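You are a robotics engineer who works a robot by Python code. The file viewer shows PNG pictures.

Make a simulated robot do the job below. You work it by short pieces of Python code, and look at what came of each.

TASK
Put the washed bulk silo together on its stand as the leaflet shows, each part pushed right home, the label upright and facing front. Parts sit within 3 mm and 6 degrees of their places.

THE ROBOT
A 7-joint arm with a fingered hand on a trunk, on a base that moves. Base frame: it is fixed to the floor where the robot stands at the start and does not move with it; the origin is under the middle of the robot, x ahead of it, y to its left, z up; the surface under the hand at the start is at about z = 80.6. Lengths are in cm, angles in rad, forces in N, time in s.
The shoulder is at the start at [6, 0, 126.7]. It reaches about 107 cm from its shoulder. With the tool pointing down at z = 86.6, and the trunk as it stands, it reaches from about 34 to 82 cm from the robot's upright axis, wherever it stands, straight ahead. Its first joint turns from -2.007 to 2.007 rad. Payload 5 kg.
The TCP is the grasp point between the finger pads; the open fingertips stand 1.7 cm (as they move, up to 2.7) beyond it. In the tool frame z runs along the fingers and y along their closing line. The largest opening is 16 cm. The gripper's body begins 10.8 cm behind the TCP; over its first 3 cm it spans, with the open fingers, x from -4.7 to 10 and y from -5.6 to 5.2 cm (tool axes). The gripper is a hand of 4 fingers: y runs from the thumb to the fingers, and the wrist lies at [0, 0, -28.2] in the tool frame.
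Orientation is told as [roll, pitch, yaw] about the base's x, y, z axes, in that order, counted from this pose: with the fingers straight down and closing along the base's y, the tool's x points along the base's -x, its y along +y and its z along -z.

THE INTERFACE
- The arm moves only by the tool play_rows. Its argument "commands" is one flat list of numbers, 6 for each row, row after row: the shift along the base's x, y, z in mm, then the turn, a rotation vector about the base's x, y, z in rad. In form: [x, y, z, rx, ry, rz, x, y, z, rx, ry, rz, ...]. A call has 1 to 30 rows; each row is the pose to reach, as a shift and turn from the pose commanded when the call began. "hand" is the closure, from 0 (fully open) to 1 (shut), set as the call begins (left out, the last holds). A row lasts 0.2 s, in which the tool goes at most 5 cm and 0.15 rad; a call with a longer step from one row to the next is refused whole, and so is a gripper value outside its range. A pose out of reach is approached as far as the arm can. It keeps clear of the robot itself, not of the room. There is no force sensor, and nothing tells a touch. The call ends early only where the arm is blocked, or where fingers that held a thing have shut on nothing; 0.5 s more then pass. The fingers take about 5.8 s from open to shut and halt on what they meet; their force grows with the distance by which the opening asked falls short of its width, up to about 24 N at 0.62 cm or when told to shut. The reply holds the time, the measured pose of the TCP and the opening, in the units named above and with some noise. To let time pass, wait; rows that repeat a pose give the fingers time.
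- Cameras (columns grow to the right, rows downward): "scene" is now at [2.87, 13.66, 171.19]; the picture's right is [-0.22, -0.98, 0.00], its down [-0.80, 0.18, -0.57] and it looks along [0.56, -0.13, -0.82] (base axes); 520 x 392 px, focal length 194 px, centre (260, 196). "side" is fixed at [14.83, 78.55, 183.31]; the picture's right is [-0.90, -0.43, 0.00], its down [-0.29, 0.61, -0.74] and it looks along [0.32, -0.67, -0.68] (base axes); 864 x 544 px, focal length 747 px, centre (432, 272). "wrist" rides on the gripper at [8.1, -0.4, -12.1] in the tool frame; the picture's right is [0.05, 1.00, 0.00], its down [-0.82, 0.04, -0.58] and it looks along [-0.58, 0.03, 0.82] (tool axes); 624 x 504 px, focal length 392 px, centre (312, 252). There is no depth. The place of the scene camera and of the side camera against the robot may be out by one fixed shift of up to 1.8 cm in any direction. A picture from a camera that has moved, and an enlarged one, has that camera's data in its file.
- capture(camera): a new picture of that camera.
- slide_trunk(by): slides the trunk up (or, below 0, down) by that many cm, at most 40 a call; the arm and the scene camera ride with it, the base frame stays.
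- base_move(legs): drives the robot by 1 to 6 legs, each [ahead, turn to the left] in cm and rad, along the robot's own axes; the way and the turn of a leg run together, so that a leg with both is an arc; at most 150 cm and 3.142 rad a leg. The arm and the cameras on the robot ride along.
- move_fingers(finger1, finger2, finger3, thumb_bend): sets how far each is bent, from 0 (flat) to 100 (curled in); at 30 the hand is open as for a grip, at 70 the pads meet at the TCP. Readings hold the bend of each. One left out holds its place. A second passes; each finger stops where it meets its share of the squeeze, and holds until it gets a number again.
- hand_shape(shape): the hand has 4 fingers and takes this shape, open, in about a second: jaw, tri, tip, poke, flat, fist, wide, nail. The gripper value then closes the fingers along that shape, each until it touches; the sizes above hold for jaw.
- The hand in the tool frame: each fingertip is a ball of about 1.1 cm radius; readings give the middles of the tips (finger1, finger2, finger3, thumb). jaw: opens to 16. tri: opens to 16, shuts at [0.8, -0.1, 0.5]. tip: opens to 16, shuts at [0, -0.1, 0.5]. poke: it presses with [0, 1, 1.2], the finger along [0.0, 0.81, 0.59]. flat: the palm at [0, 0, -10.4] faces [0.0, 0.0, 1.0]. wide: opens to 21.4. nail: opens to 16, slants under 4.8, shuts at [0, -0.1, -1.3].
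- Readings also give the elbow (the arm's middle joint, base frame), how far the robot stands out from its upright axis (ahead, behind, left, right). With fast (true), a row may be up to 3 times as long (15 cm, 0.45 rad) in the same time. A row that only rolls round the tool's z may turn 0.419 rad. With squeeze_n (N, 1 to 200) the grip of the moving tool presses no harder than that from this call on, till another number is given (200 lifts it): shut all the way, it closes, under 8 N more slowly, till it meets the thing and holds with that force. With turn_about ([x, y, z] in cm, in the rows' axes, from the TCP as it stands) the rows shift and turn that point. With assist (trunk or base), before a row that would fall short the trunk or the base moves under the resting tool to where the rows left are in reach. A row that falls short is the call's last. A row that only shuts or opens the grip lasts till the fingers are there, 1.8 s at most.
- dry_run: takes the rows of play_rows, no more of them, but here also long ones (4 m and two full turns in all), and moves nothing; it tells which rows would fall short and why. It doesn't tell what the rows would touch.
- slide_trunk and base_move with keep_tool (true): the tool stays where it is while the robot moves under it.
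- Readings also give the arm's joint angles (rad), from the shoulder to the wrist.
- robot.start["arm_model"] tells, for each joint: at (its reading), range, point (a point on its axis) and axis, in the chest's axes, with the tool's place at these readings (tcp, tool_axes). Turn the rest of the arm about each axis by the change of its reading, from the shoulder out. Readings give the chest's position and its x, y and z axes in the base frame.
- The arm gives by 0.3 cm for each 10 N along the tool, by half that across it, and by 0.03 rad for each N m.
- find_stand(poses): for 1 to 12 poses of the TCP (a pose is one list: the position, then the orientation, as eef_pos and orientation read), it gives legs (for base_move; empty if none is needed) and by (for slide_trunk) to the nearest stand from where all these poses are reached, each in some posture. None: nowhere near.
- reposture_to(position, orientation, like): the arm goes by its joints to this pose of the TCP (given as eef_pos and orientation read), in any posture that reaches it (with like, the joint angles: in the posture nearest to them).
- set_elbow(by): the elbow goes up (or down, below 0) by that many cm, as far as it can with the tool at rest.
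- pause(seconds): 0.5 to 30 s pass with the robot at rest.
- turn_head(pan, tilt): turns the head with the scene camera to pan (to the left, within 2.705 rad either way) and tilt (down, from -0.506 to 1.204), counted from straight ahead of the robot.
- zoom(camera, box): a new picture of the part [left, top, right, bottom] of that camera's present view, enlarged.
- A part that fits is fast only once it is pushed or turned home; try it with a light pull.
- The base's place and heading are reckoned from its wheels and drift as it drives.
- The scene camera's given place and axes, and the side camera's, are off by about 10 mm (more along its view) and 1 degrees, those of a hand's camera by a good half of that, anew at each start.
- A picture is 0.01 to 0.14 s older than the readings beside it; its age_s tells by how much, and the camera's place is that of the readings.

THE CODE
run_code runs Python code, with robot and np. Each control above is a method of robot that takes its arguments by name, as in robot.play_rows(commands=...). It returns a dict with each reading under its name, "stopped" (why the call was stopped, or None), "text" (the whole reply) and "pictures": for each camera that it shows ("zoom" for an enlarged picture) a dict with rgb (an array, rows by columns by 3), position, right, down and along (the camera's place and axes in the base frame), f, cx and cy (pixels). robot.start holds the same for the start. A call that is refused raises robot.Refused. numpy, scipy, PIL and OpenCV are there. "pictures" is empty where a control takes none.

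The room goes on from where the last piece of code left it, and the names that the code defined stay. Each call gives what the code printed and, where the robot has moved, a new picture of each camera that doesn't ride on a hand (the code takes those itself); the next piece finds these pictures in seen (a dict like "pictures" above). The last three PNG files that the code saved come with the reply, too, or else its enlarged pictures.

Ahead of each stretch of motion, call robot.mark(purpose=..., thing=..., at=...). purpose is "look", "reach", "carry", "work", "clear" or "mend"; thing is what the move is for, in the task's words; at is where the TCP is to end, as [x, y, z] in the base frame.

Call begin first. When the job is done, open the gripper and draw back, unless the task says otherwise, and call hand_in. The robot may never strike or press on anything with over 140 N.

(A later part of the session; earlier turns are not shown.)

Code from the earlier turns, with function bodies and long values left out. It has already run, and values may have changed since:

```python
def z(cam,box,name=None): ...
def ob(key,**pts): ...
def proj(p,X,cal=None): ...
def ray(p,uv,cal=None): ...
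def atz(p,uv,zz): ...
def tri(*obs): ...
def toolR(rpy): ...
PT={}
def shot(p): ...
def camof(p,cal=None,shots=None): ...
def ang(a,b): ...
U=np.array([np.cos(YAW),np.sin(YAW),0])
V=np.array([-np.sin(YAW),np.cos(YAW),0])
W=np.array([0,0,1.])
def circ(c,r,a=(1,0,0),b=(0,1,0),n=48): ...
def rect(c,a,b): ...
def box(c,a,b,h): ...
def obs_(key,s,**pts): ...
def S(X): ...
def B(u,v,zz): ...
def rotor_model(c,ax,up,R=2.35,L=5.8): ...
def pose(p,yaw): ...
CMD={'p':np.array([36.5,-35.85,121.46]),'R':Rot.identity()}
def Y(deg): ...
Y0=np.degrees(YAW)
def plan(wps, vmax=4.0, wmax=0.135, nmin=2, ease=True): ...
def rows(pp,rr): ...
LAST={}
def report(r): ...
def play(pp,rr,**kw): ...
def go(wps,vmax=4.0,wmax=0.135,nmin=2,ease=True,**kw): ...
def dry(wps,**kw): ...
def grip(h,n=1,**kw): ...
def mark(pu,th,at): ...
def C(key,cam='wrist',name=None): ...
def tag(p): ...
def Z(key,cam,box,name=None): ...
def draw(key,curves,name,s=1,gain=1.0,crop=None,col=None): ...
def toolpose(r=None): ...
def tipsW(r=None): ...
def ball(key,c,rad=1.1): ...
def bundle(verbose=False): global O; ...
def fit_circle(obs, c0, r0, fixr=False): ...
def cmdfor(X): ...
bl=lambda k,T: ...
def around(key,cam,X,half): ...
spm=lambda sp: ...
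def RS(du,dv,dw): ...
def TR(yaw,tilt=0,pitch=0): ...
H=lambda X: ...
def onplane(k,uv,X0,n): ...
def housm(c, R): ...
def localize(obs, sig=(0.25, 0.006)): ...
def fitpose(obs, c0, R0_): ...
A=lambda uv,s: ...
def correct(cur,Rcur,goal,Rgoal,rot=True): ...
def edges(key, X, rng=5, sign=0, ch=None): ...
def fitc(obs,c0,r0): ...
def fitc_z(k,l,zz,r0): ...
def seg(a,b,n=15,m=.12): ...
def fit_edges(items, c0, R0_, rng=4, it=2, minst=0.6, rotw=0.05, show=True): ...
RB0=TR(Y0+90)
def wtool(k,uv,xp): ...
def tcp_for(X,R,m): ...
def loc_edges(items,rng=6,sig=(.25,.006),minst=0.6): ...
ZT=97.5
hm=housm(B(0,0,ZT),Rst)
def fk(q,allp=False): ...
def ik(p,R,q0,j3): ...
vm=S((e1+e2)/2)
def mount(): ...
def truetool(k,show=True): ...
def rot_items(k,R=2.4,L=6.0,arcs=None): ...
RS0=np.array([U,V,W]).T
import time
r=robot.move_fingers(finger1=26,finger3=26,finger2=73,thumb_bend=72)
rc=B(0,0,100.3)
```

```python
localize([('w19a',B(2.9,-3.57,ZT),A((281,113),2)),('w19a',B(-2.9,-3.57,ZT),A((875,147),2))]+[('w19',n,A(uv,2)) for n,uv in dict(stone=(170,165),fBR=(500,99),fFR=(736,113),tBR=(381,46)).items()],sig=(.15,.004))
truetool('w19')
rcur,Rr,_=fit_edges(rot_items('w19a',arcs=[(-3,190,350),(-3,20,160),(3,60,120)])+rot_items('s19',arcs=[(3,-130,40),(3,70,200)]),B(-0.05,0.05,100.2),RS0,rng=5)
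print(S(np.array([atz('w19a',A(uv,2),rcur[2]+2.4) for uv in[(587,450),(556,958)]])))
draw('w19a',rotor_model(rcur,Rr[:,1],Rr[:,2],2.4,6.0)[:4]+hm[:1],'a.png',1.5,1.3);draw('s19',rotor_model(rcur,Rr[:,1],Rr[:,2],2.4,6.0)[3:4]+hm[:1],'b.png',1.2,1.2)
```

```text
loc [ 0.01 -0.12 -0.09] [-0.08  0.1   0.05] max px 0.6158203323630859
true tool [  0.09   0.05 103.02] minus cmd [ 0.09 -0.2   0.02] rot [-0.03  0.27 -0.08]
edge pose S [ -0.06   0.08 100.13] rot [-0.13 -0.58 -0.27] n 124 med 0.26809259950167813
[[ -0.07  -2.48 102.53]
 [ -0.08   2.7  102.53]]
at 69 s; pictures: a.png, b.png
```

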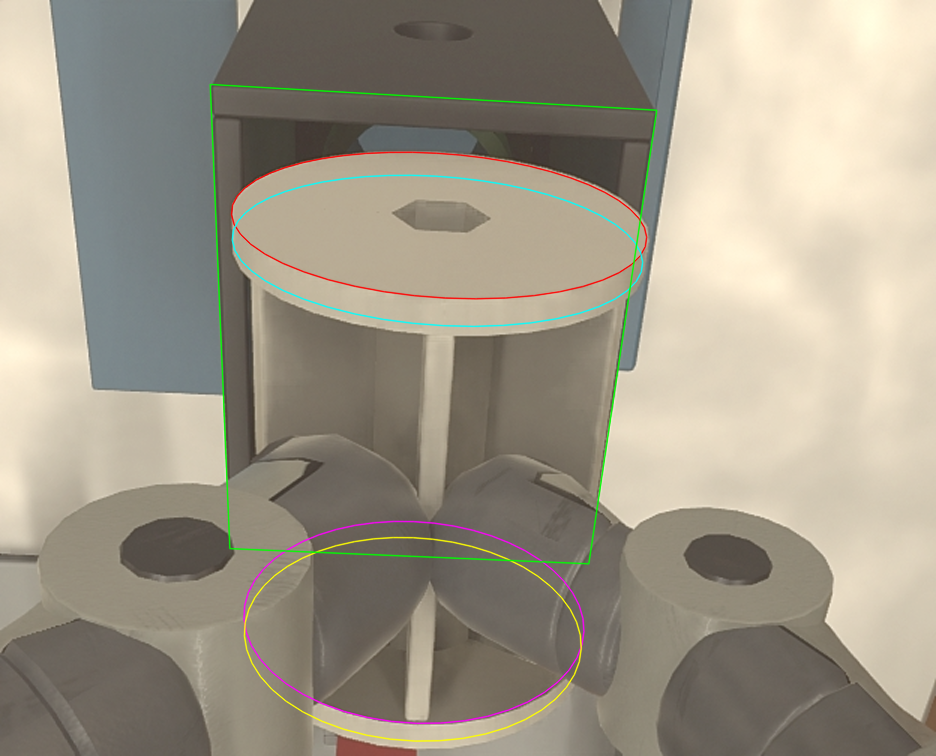

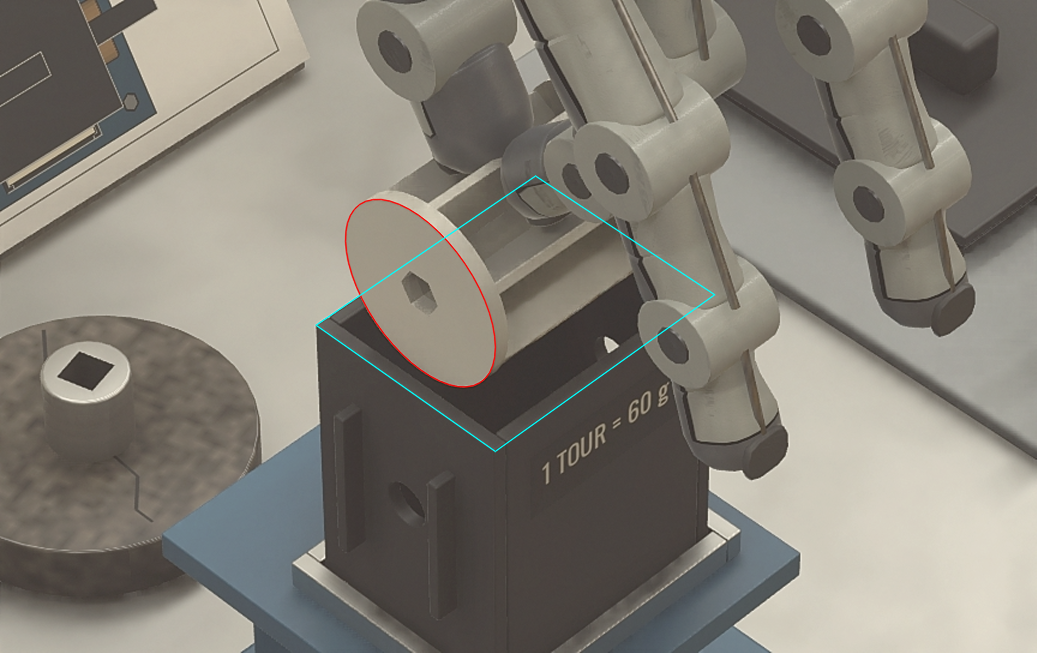

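```python
p=CMD['p']+U*0.06-V*0.1
go([(p-W*0.4,RB0),(p-W*4.75,RB0)],vmax=0.9)
C('w20');around('s20','side',B(0,0,97),72);Z('w20a','wrist',[180,100,460,326])
draw('w20a',[],'a.png',2,1.3);draw('s20',[],'b.png',1.5,1.2)
```

```text
stop None | S [ 0.09  0.17 98.21] err(S) [ 0.03  0.02 -0.04] rot err deg [-0.06 -0.    0.  ] open 9.51 t 70.5
   tips [[3.02, 9.47, 0.49], [-0.05, 1.09, 0.58], [-3.02, 9.6, 0.43], [0.05, -1.16, 0.44]] bend [26.0, 70.0, 26.0, 70.0] q [0.723, 0.801, 0.883, 1.97, -1.124, 0.944, -2.389] chest [0.02, -0.04, 126.62]
at 71 s; pictures: scene, side, a.png, b.png
```

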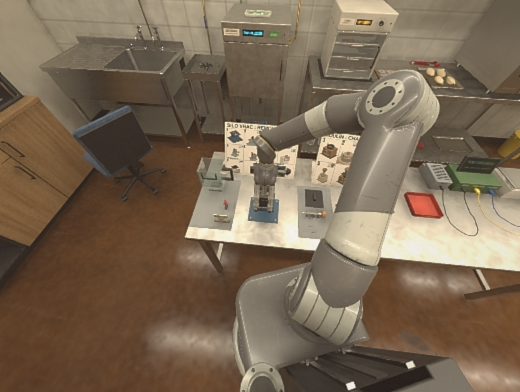

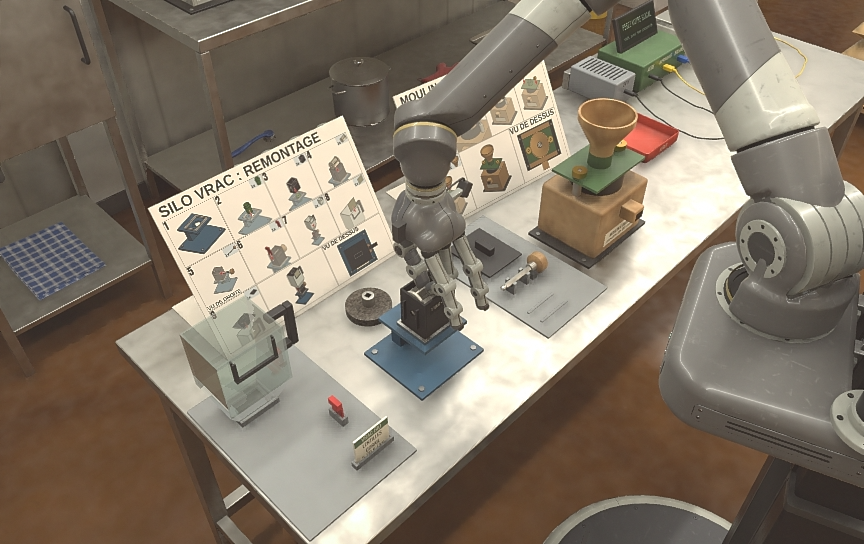

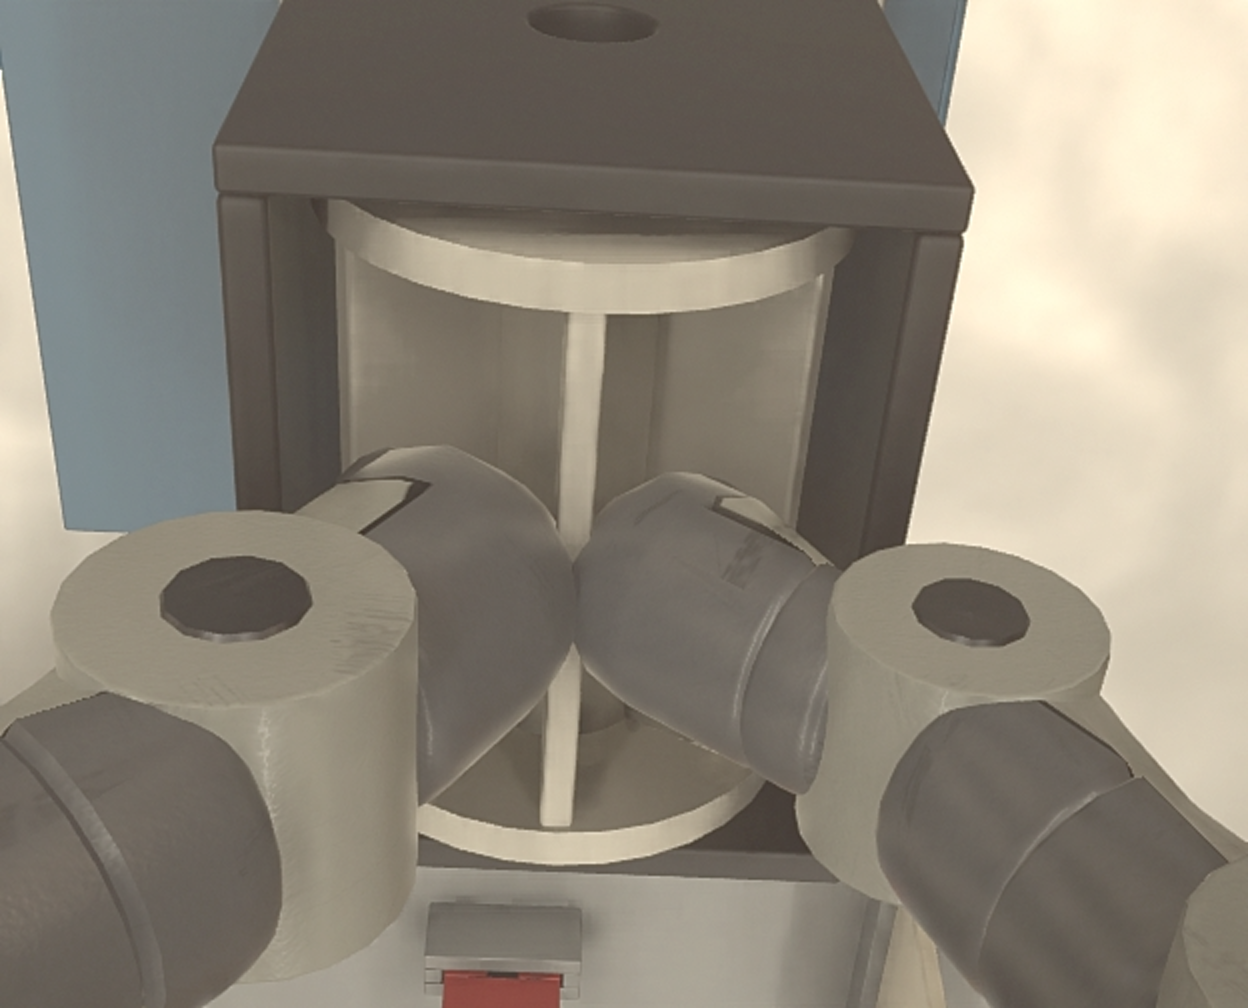

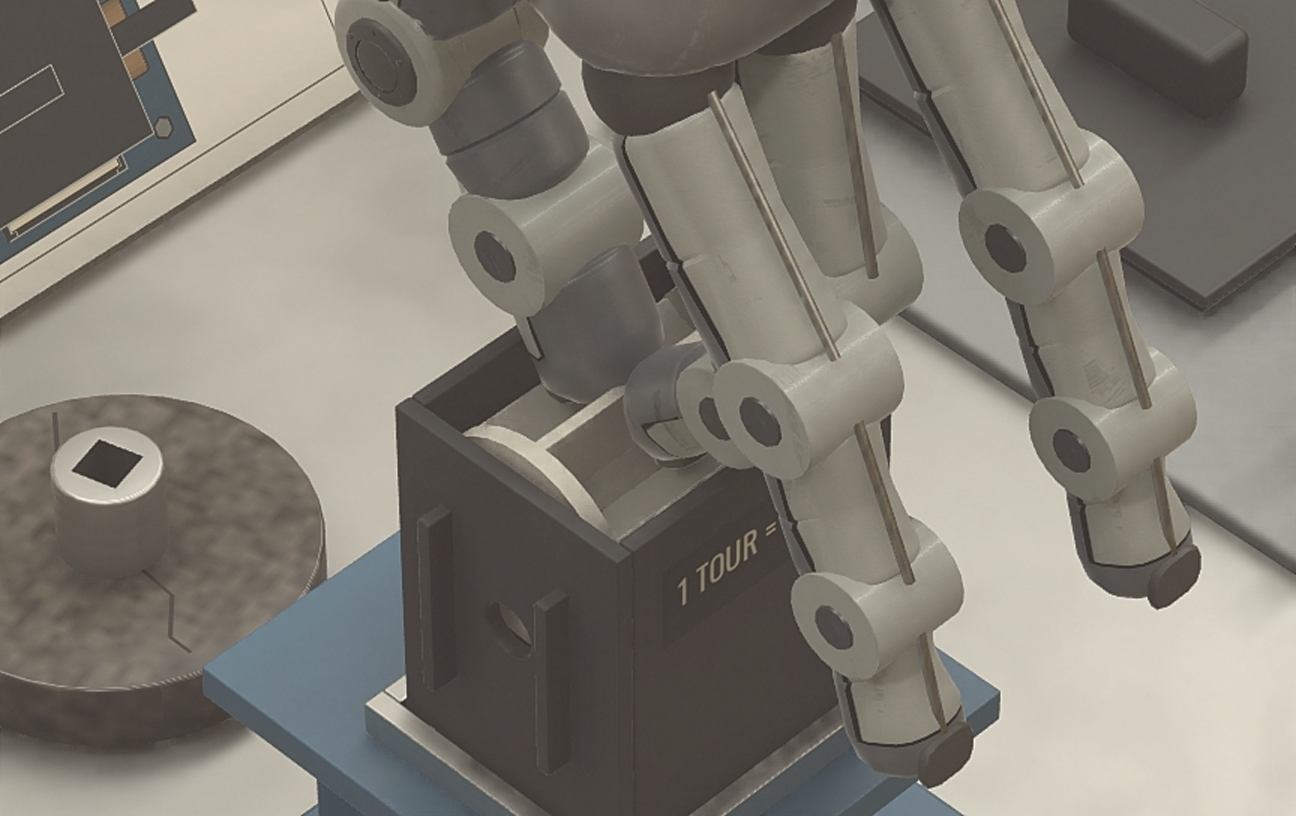

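```python
mark('clear','rotor',CMD['p'])
r=robot.move_fingers(finger2=68.7,thumb_bend=68.3);report(r)
C('w21');around('s21','side',B(0,0,95),72);Z('w21a','wrist',[180,100,460,326])
rc=B(0,0,93.7)
draw('w21a',rotor_model(rc,V,W,2.4,6.0)[2:4]+hm[:1],'a.png',2,1.3);draw('s21',[],'b.png',1.5,1.4)
```

```text
stop None | S [-0.07  0.19 98.29] err(S) [-0.13  0.04  0.04] rot err deg [-0.06 -0.    0.  ] open 10.0 t 71.8
   tips [[3.0, 9.74, 0.39], [0.02, 1.24, 0.6], [-3.02, 9.6, 0.43], [-0.01, -1.35, 0.27]] bend [25.0, 69.0, 26.0, 69.0] q [0.724, 0.799, 0.885, 1.974, -1.122, 0.946, -2.389] chest [-0.09, -0.01, 126.62]
at 72 s; pictures: scene, side, a.png, b.png
```

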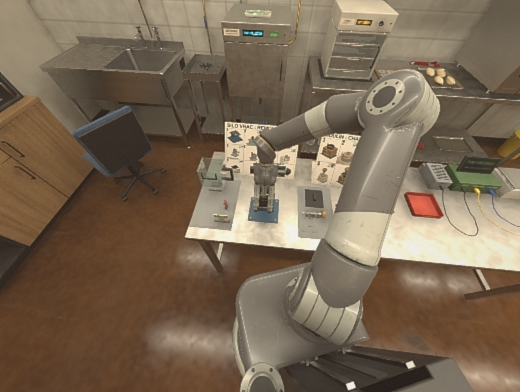

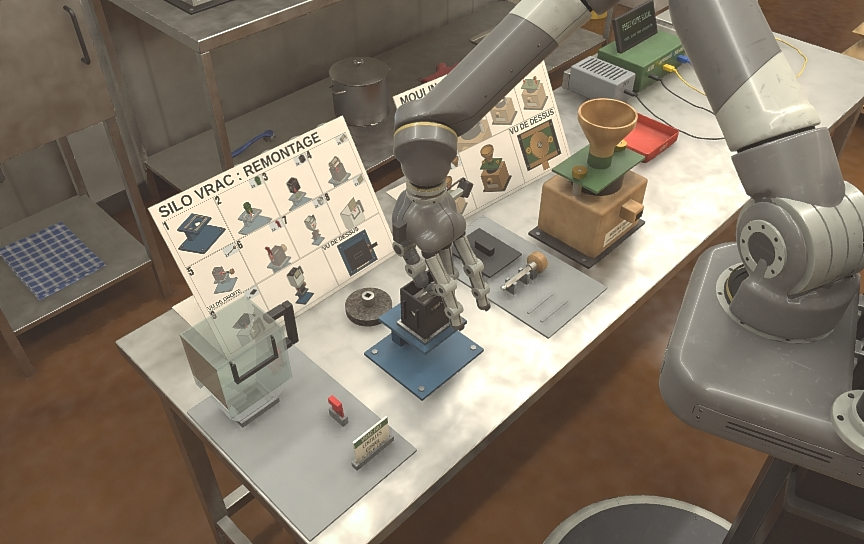

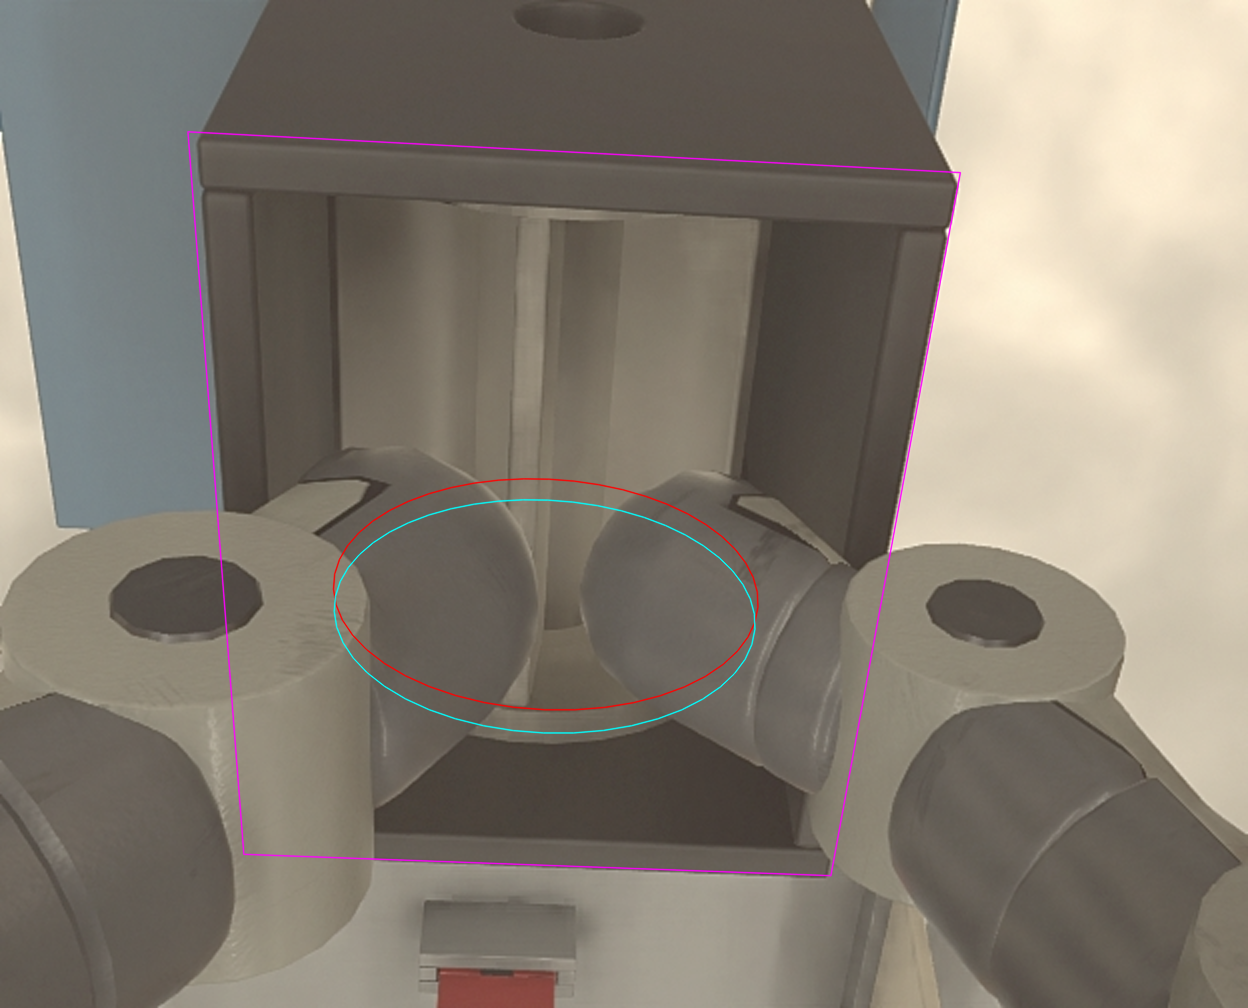

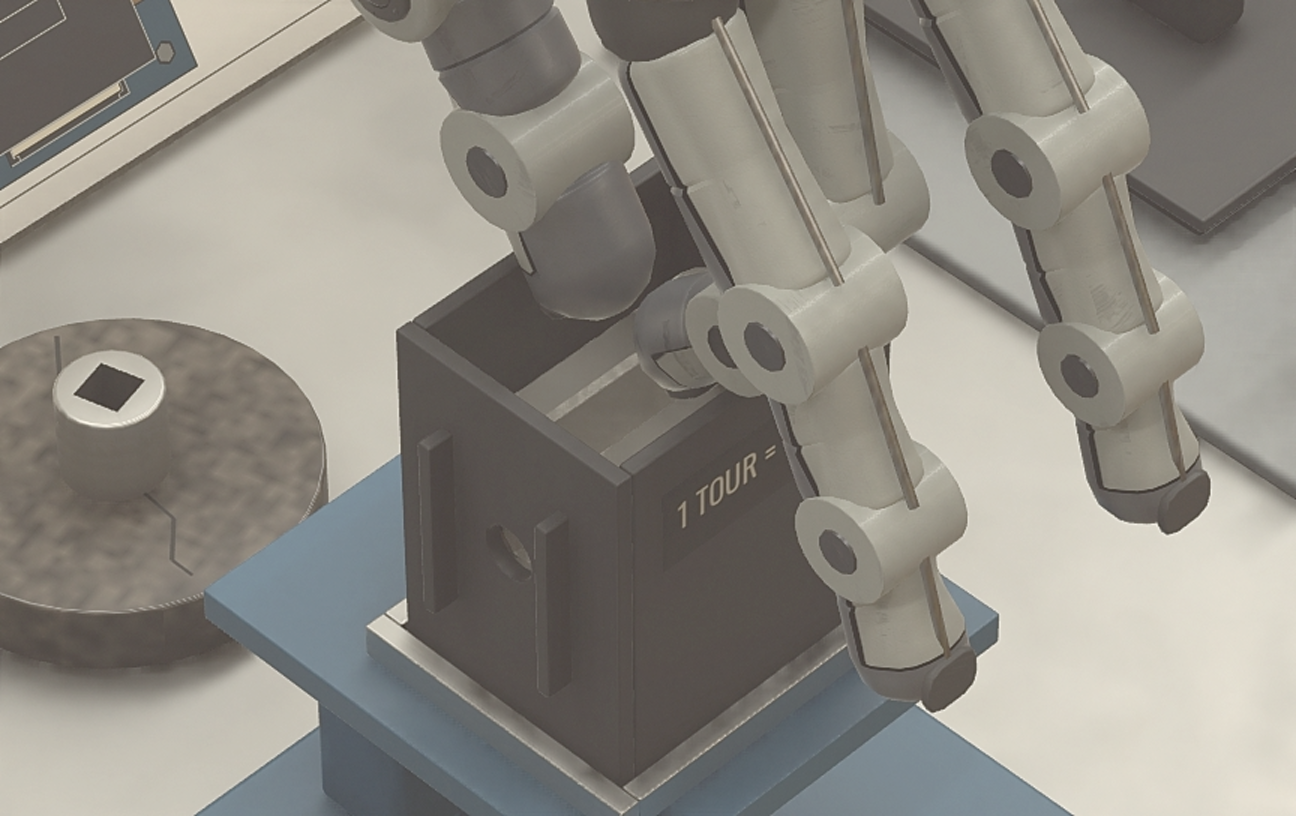

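```python
localize([('w21a',B(2.9,-3.57,ZT),A((197,139),2)),('w21a',B(-2.9,-3.57,ZT),A((959,181),2)),('w21a',B(-2.9,3.57,ZT),A((829,878),2))]+[('w21',n,proj('w21',PT[n])) for n in []],sig=(.15,.002))
truetool('w21')
print('vane',S(np.array([atz('w21a',A(uv,2),96.1) for uv in[(534,222),(525,460)]])), S(np.array([atz('s21',A(uv,1.5),96.1) for uv in[(556,416),(632,362)]])))
print('hub',S(np.array([atz('w21a',A(uv,2),94.3) for uv in[(479,300),(619,300)]])))
print('side vane',S(atz('w21a',A((757,300),2),95.15)))
print('disc',S(atz('w21a',A((553,743),2),96.1)),S(atz('w21a',A((570,220),2),96.1)))
# hex hole size
print('hex',np.array([S(onplane('w19a',A(uv,2),rcur-V*3,V)) for uv in[(523,284),(654,291),(589,268),(589,309)]])-S(rcur))
def shaft_model(c,ax,up):
    s=np.cross(ax,up);cs=[]
    for t,r in [(-3.65,2.1),(-1.95,2.1),(-1.5,.9),(0,.9),(8.1,.45),(8.7,.28)]:cs.append(circ(c+ax*t,r,s,up))
    for t in(0,7.0):cs.append(circ(c+ax*t,.5,s,up,6))
    return cs
sc=B(0.03,-28.6,83.0)
draw('s_sh',shaft_model(sc,V,W),'a.png',1.5);draw('w14',shaft_model(sc,V,W),'b.png',4,crop=[0,0,250,260]);draw('w1a',shaft_model(sc,V,W),'c.png',3,crop=[320,0,624,280])
```

```text
loc [-0.03  0.   -0.15] [ 0.08  0.05 -0.12] max px 0.560452868991149
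true tool [ 0.06  0.05 98.39] minus cmd [-0.   -0.1   0.14] rot [-0.18  0.05 -0.08]
vane [[ 0.34 -2.53 96.1 ]
 [ 0.33 -0.22 96.1 ]] [[ 0.24  2.09 96.1 ]
 [ 0.25  0.1  96.1 ]]
hub [[ 0.85 -1.   94.3 ]
 [-0.53 -1.08 94.3 ]]
side vane [-1.78 -1.52 95.15]
disc [-0.09  3.1  96.1 ] [ 0.03 -2.56 96.1 ]
hex [[ 0.55 -3.   -0.02]
 [-0.6  -3.   -0.02]
 [-0.04 -3.   -0.54]
 [-0.02 -3.    0.51]]
at 72 s; pictures: a.png, b.png, c.png
```

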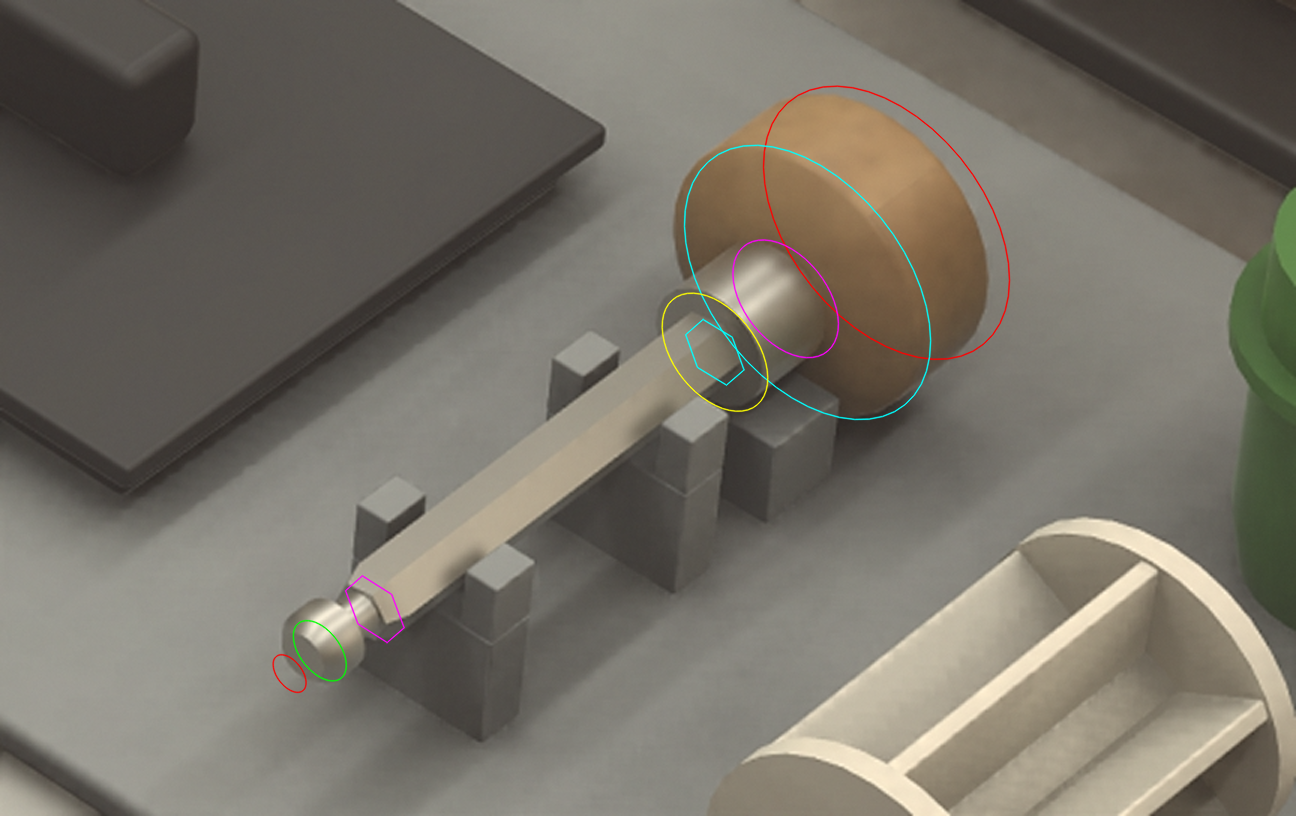

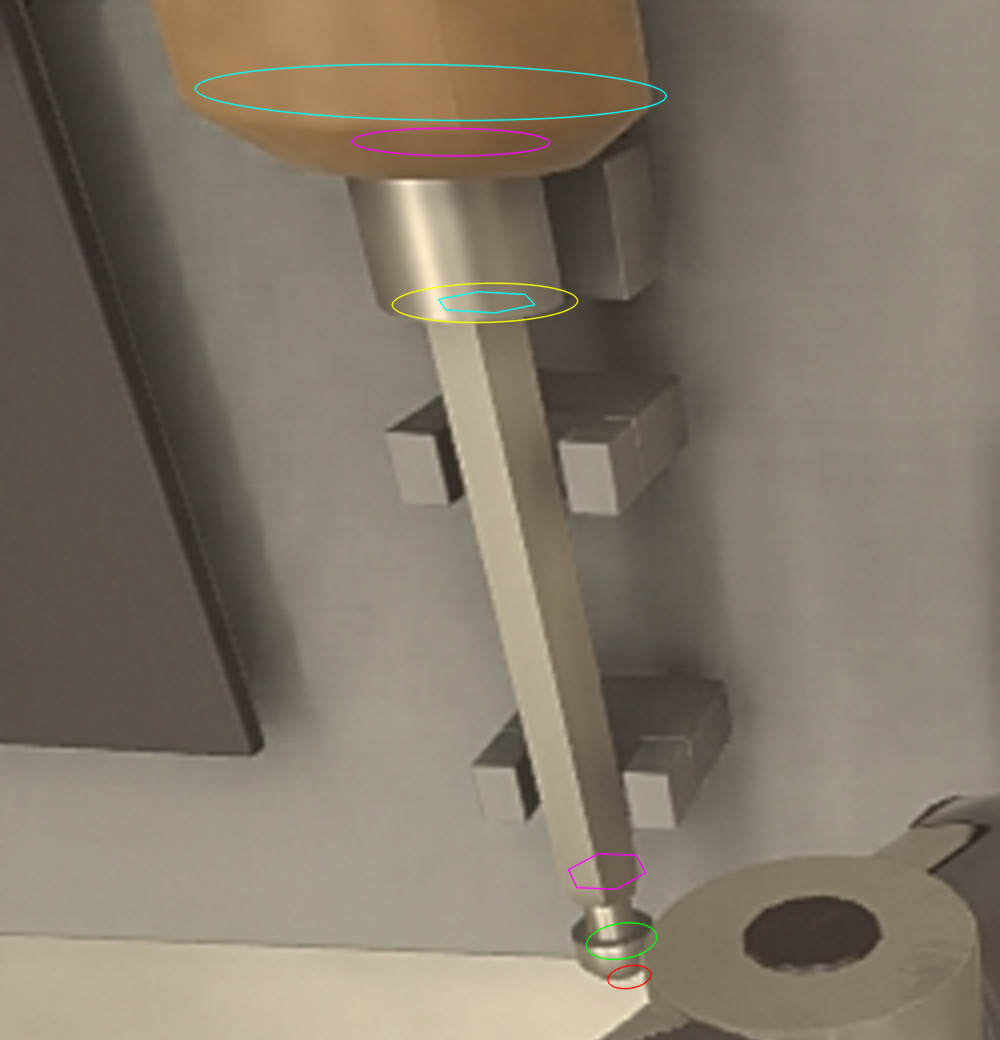

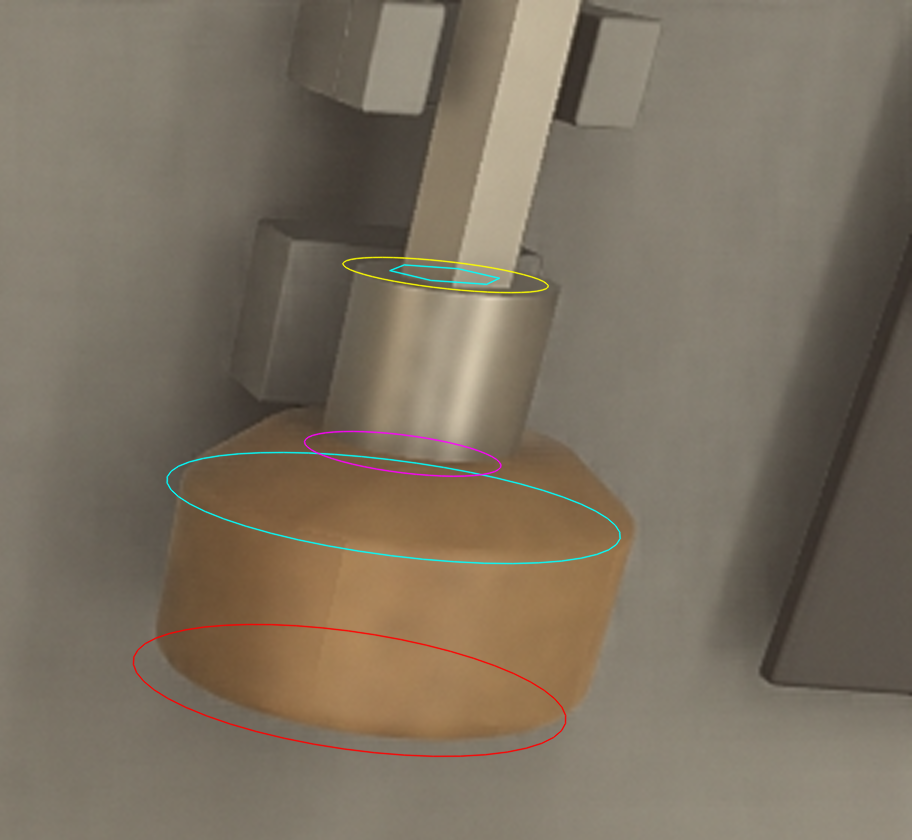

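```python
RK=TR(Y0+90,3,12)
pin=(0,0,0.58)
kc=B(0.14,-31.3,82.97)
mark('reach','shaft',tcp_for(kc,RK,pin))
g=tcp_for(kc-U*0.12+V*0.08,RK,pin)
go([(CMD['p']+W*3.5,RB0),(B(0,-9,103),TR(Y0+90,1,5)),(B(0,-25,95),RK),(g+W*6+V*0.8,RK),(g+W*3.2,RK)],vmax=3.2,hand=0.675)
C('w22');around('s22','side',kc+V*3,72)
def shaft_model(c,ax,up):
    s=np.cross(ax,up);cs=[]
    for t,r in [(-3.42,2.08),(-1.87,2.1),(0,.9),(7.9,.48),(8.22,.3)]:cs.append(circ(c+ax*t,r,s,up))
    for k in (-1,1):cs.append(np.array([c+s*k*.51,c+s*k*.51+ax*6.6]))
    for k in (-1,1):cs.append(np.array([c+s*k*.255+up*.44,c+s*k*.255+up*.44+ax*6.6]))
    return cs
sc=B(0.14,-28.65,82.97)
draw('w22',shaft_model(sc,V,W)+[PT[n] for n in ['suLF','suLB','suRF','suRB','lFL','bFR']],'a.png',2);draw('s22',shaft_model(sc,V,W),'b.png',1.5)
```

```text
stop None | S [  0.1  -31.18  86.68] err(S) [ 0.05 -0.08 -0.06] rot err deg [0.25 0.09 0.16] open 5.04 t 75.4
   tips [[3.1, 12.36, -1.48], [-0.03, 3.54, 0.5], [-2.97, 12.4, -1.3], [0.03, -3.78, 0.39]] bend [2.0, 57.0, 2.0, 58.0] q [0.997, 0.951, 0.548, 1.915, -1.386, 0.836, -2.641] chest [0.06, -0.08, 126.6]
at 75 s; pictures: scene, side, a.png, b.png
```

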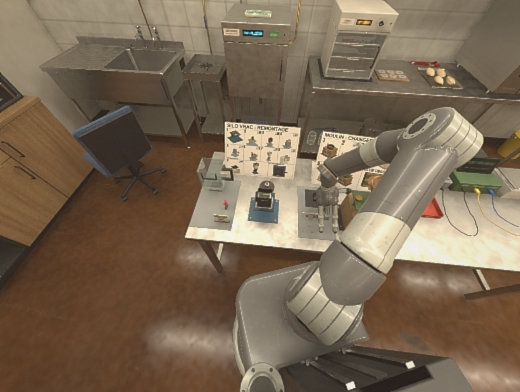

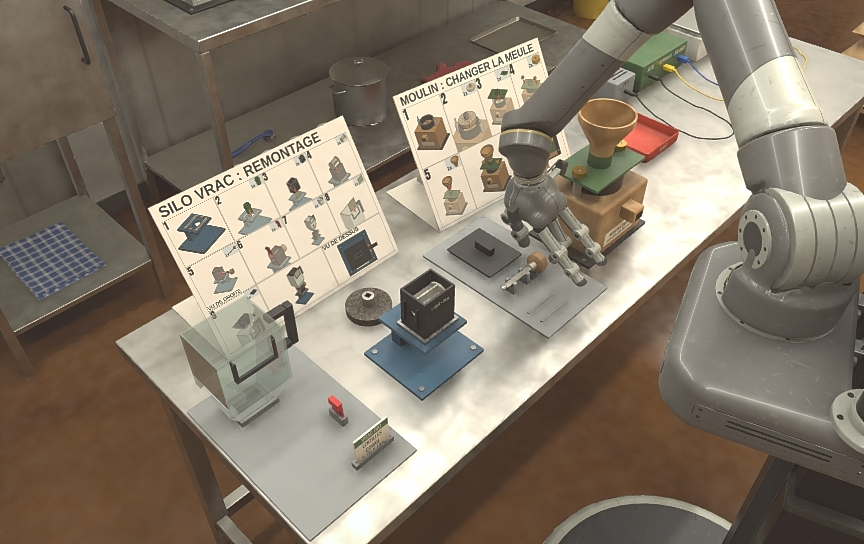

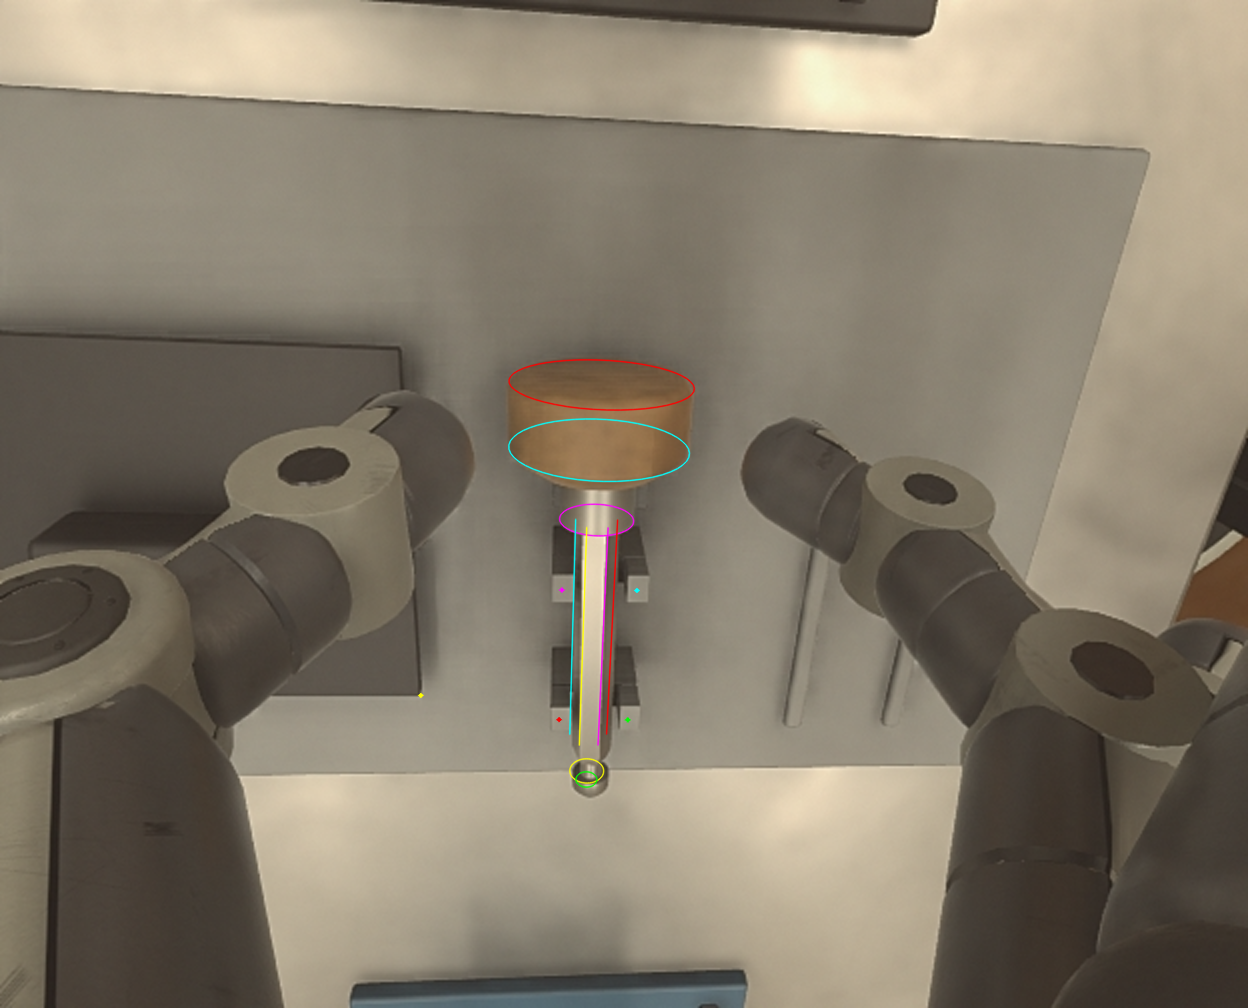

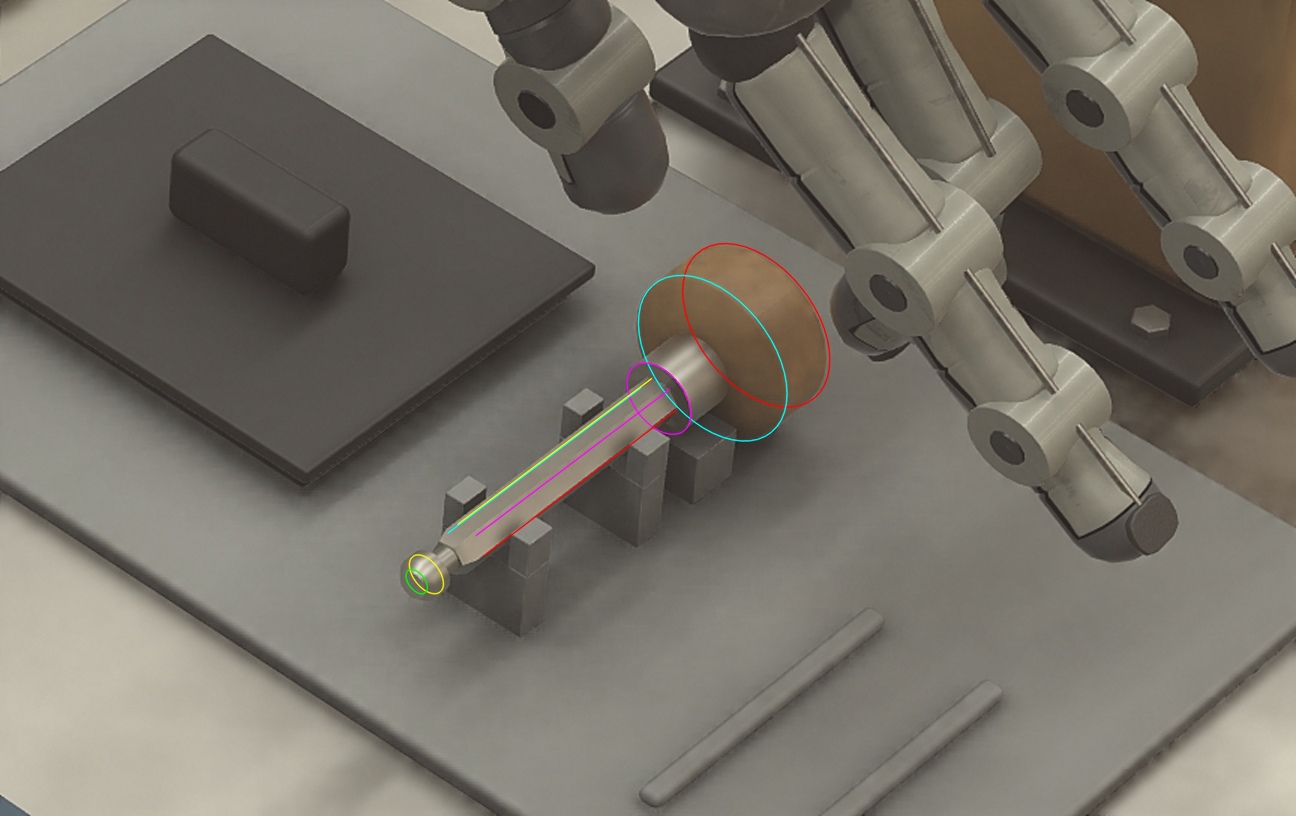

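```python
localize([('w22',n,A(uv,2)) for n,uv in dict(suRB=(563,588),suRF=(638,588),suLB=(560,718),suLF=(629,718),lFL=(421,696),lFR=(400,350),mRFR=(1150,152)).items()],sig=(.12,.003))
p,R=truetool('w22')
Z('w22a','wrist',[150,170,450,412]);Z('w22b','wrist',[245,330,349,414]);around('s22b','side',B(0,-21,83),30)
def arc(r,t,a0,a1,n=20):
    th_=np.radians(np.linspace(a0,a1,n));return np.c_[r*np.cos(th_),np.full(n,t),r*np.sin(th_)]
def ln(x,zz,t0=0.3,t1=6.4,n=20):return np.c_[np.full(n,x),np.linspace(t0,t1,n),np.full(n,zz)]
items=[('w22a',ln(.255,.44)),('w22a',ln(-.255,.44)),('w14',ln(.255,.44)),('w14',ln(-.255,.44)),('w0a',ln(.255,.44)),('w0a',ln(-.255,.44)),('s_sh',ln(-.51,0)),('s_sh',ln(.255,.44)),
 ('s_sh',arc(2.08,-3.42,80,200)),('s_sh',arc(2.1,-1.87,-20,45)),('w22a',arc(2.08,-3.42,200,340)),('w22a',arc(.9,0,20,160)),('w1a',arc(2.08,-3.42,40,160)),('s_sh',arc(.9,0,60,200))]
scur,Rs_,rv=fit_edges(items,sc,RS0,rng=4,it=3,rotw=0.3)
for k,n,s in [('w22a','a.png',2),('w22b','b.png',1.5),('s22b','c.png',1)]:draw(k,shaft_model(scur,Rs_[:,1],Rs_[:,2]),n,s,1.2)
print('knob',S(scur-Rs_[:,1]*2.65))
```

```text
loc [-0.02  0.04  0.02] [ 0.   -0.01  0.06] max px 0.8122463300492768
true tool [  0.21 -31.2   86.69] minus cmd [ 0.16 -0.1  -0.05] rot [0.23 0.06 0.13]
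edge pose S [  0.14 -28.61  83.  ] rot [0.9  9.02 0.36] n 286 med 0.6793165343183928
knob [  0.16 -31.26  82.96]
at 75 s; pictures: a.png, b.png, c.png
```

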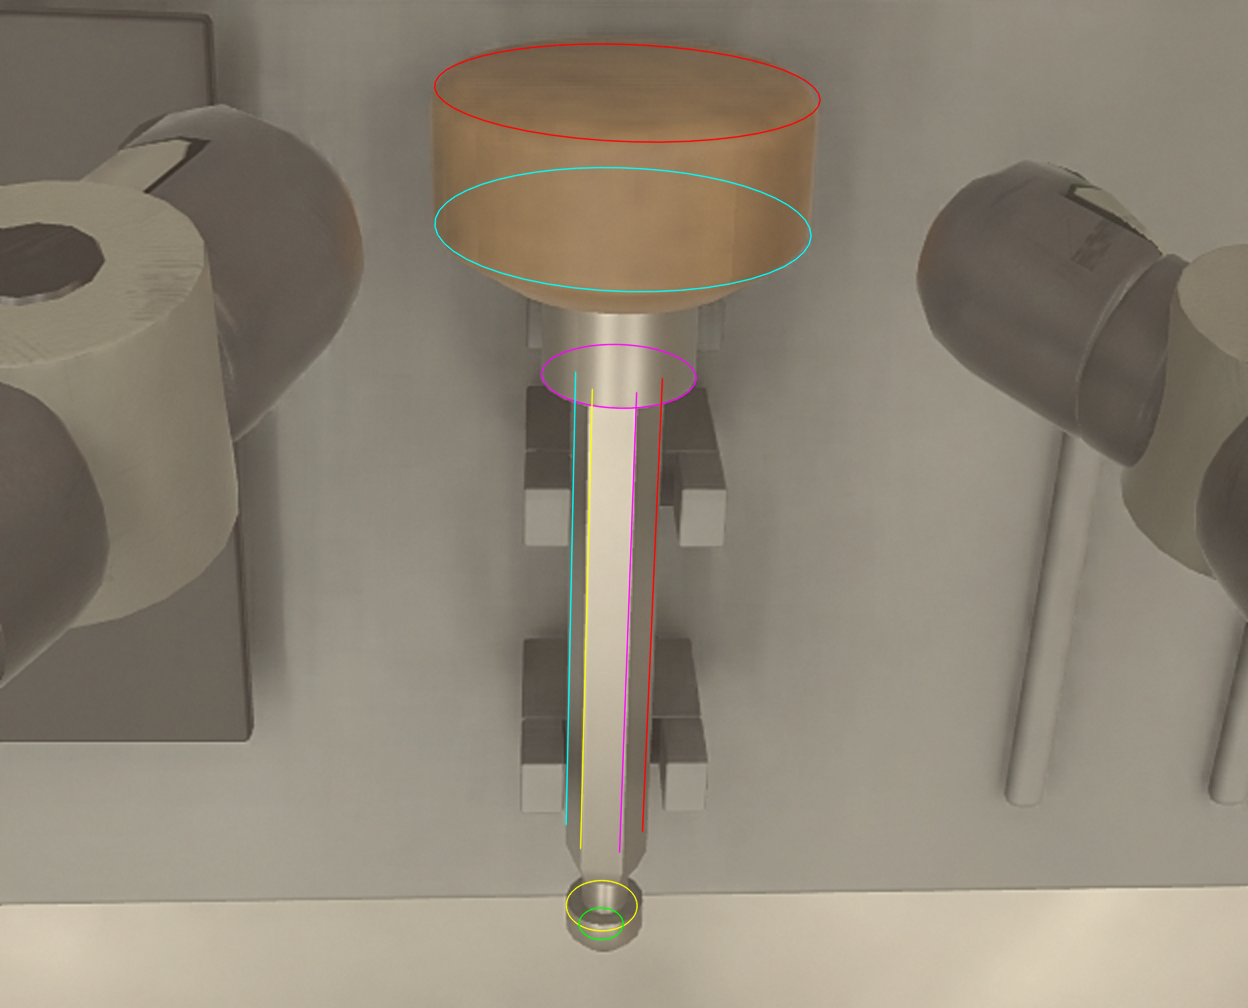

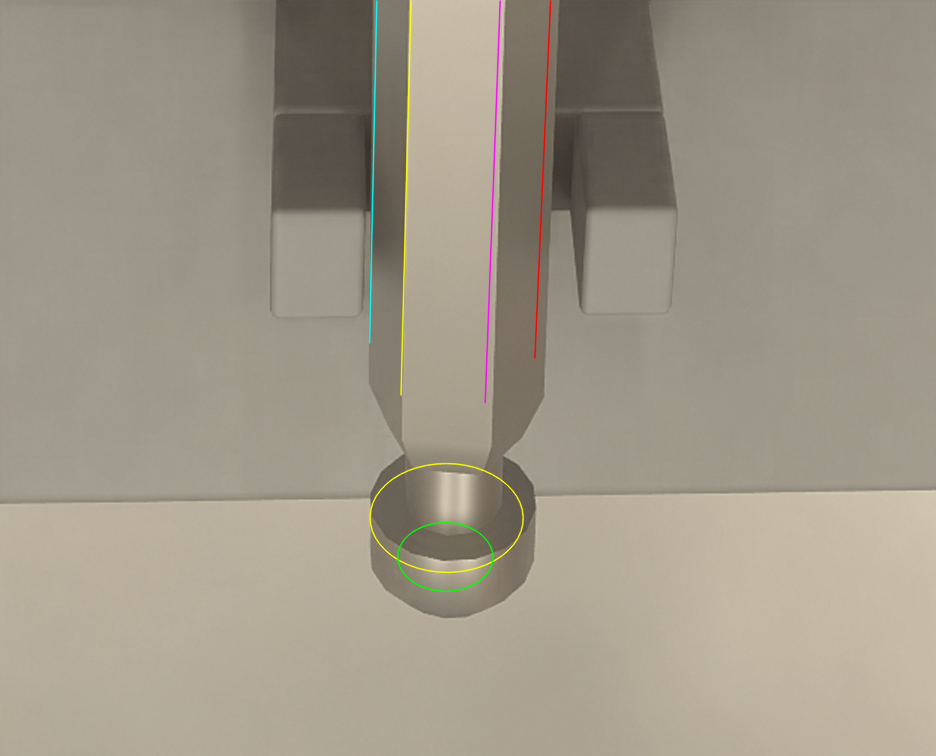

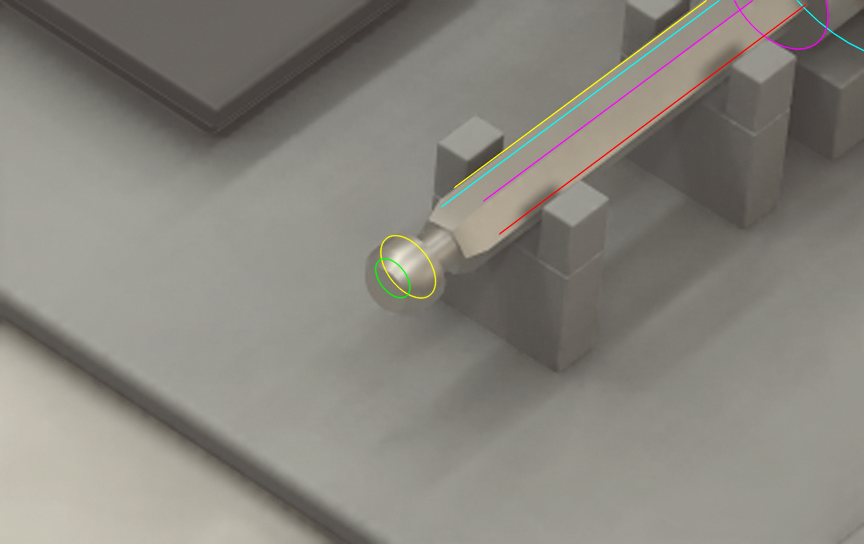

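```python
kc=B(0.16,-31.28,82.94)
g=tcp_for(kc-U*0.16+V*0.1+W*0.05,RK,pin)
go([(g,RK)],vmax=1.3,squeeze_n=10)
print(S(tipsW()))
r=robot.move_fingers(finger2=62.5,thumb_bend=62.5);report(r);print(S(tipsW()))
def shaft_model(c,ax,up):
    s=np.cross(ax,up);cs=[]
    for t,r in [(-3.42,2.08),(-1.87,2.1),(0,.9),(8.2,.52),(8.5,.3)]:cs.append(circ(c+ax*t,r,s,up))
    for k in (-1,1):cs.append(np.array([c+s*k*.545,c+s*k*.545+ax*6.9]))
    for k in (-1,1):cs.append(np.array([c+s*k*.272+up*.472,c+s*k*.272+up*.472+ax*6.9]))
    return cs
C('w23');around('s23','side',kc+V*3,72);Z('w23a','wrist',[150,170,450,412])
draw('w23',[],'a.png',2);draw('s23',shaft_model(B(0.14,-28.61,82.97),V,W),'b.png',1.5)
```

```text
stop None | S [  0.17 -31.09  83.57] err(S) [ 0.14 -0.03  0.01] rot err deg [0.31 0.04 0.05] open 5.04 t 76.8
   tips [[3.1, 12.36, -1.48], [-0.03, 3.54, 0.5], [-2.97, 12.4, -1.3], [0.03, -3.78, 0.39]] bend [2.0, 57.0, 2.0, 58.0] q [0.974, 1.016, 0.517, 1.888, -1.436, 0.806, -2.581] chest [0.06, -0.07, 126.58]
[[-12.09 -33.71  86.29]
 [ -3.39 -31.13  83.26]
 [-12.15 -27.8   84.88]
 [  3.92 -31.23  83.  ]]
stop None | S [  0.2  -31.05  83.56] err(S) [0.16 0.01 0.  ] rot err deg [0.31 0.04 0.05] open 14.21 t 77.9
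   tips [[3.1, 12.36, -1.48], [-0.03, 3.12, 0.79], [-2.97, 12.4, -1.3], [0.02, -2.87, 0.35]] bend [2.0, 59.0, 2.0, 63.0] q [0.974, 1.018, 0.517, 1.888, -1.436, 0.806, -2.58] chest [0.06, -0.08, 126.59]
[[-12.07 -33.66  86.28]
 [ -2.96 -31.15  82.94]
 [-12.12 -27.76  84.87]
 [  3.04 -31.17  83.07]]
at 78 s; pictures: scene, side, a.png, b.png
```

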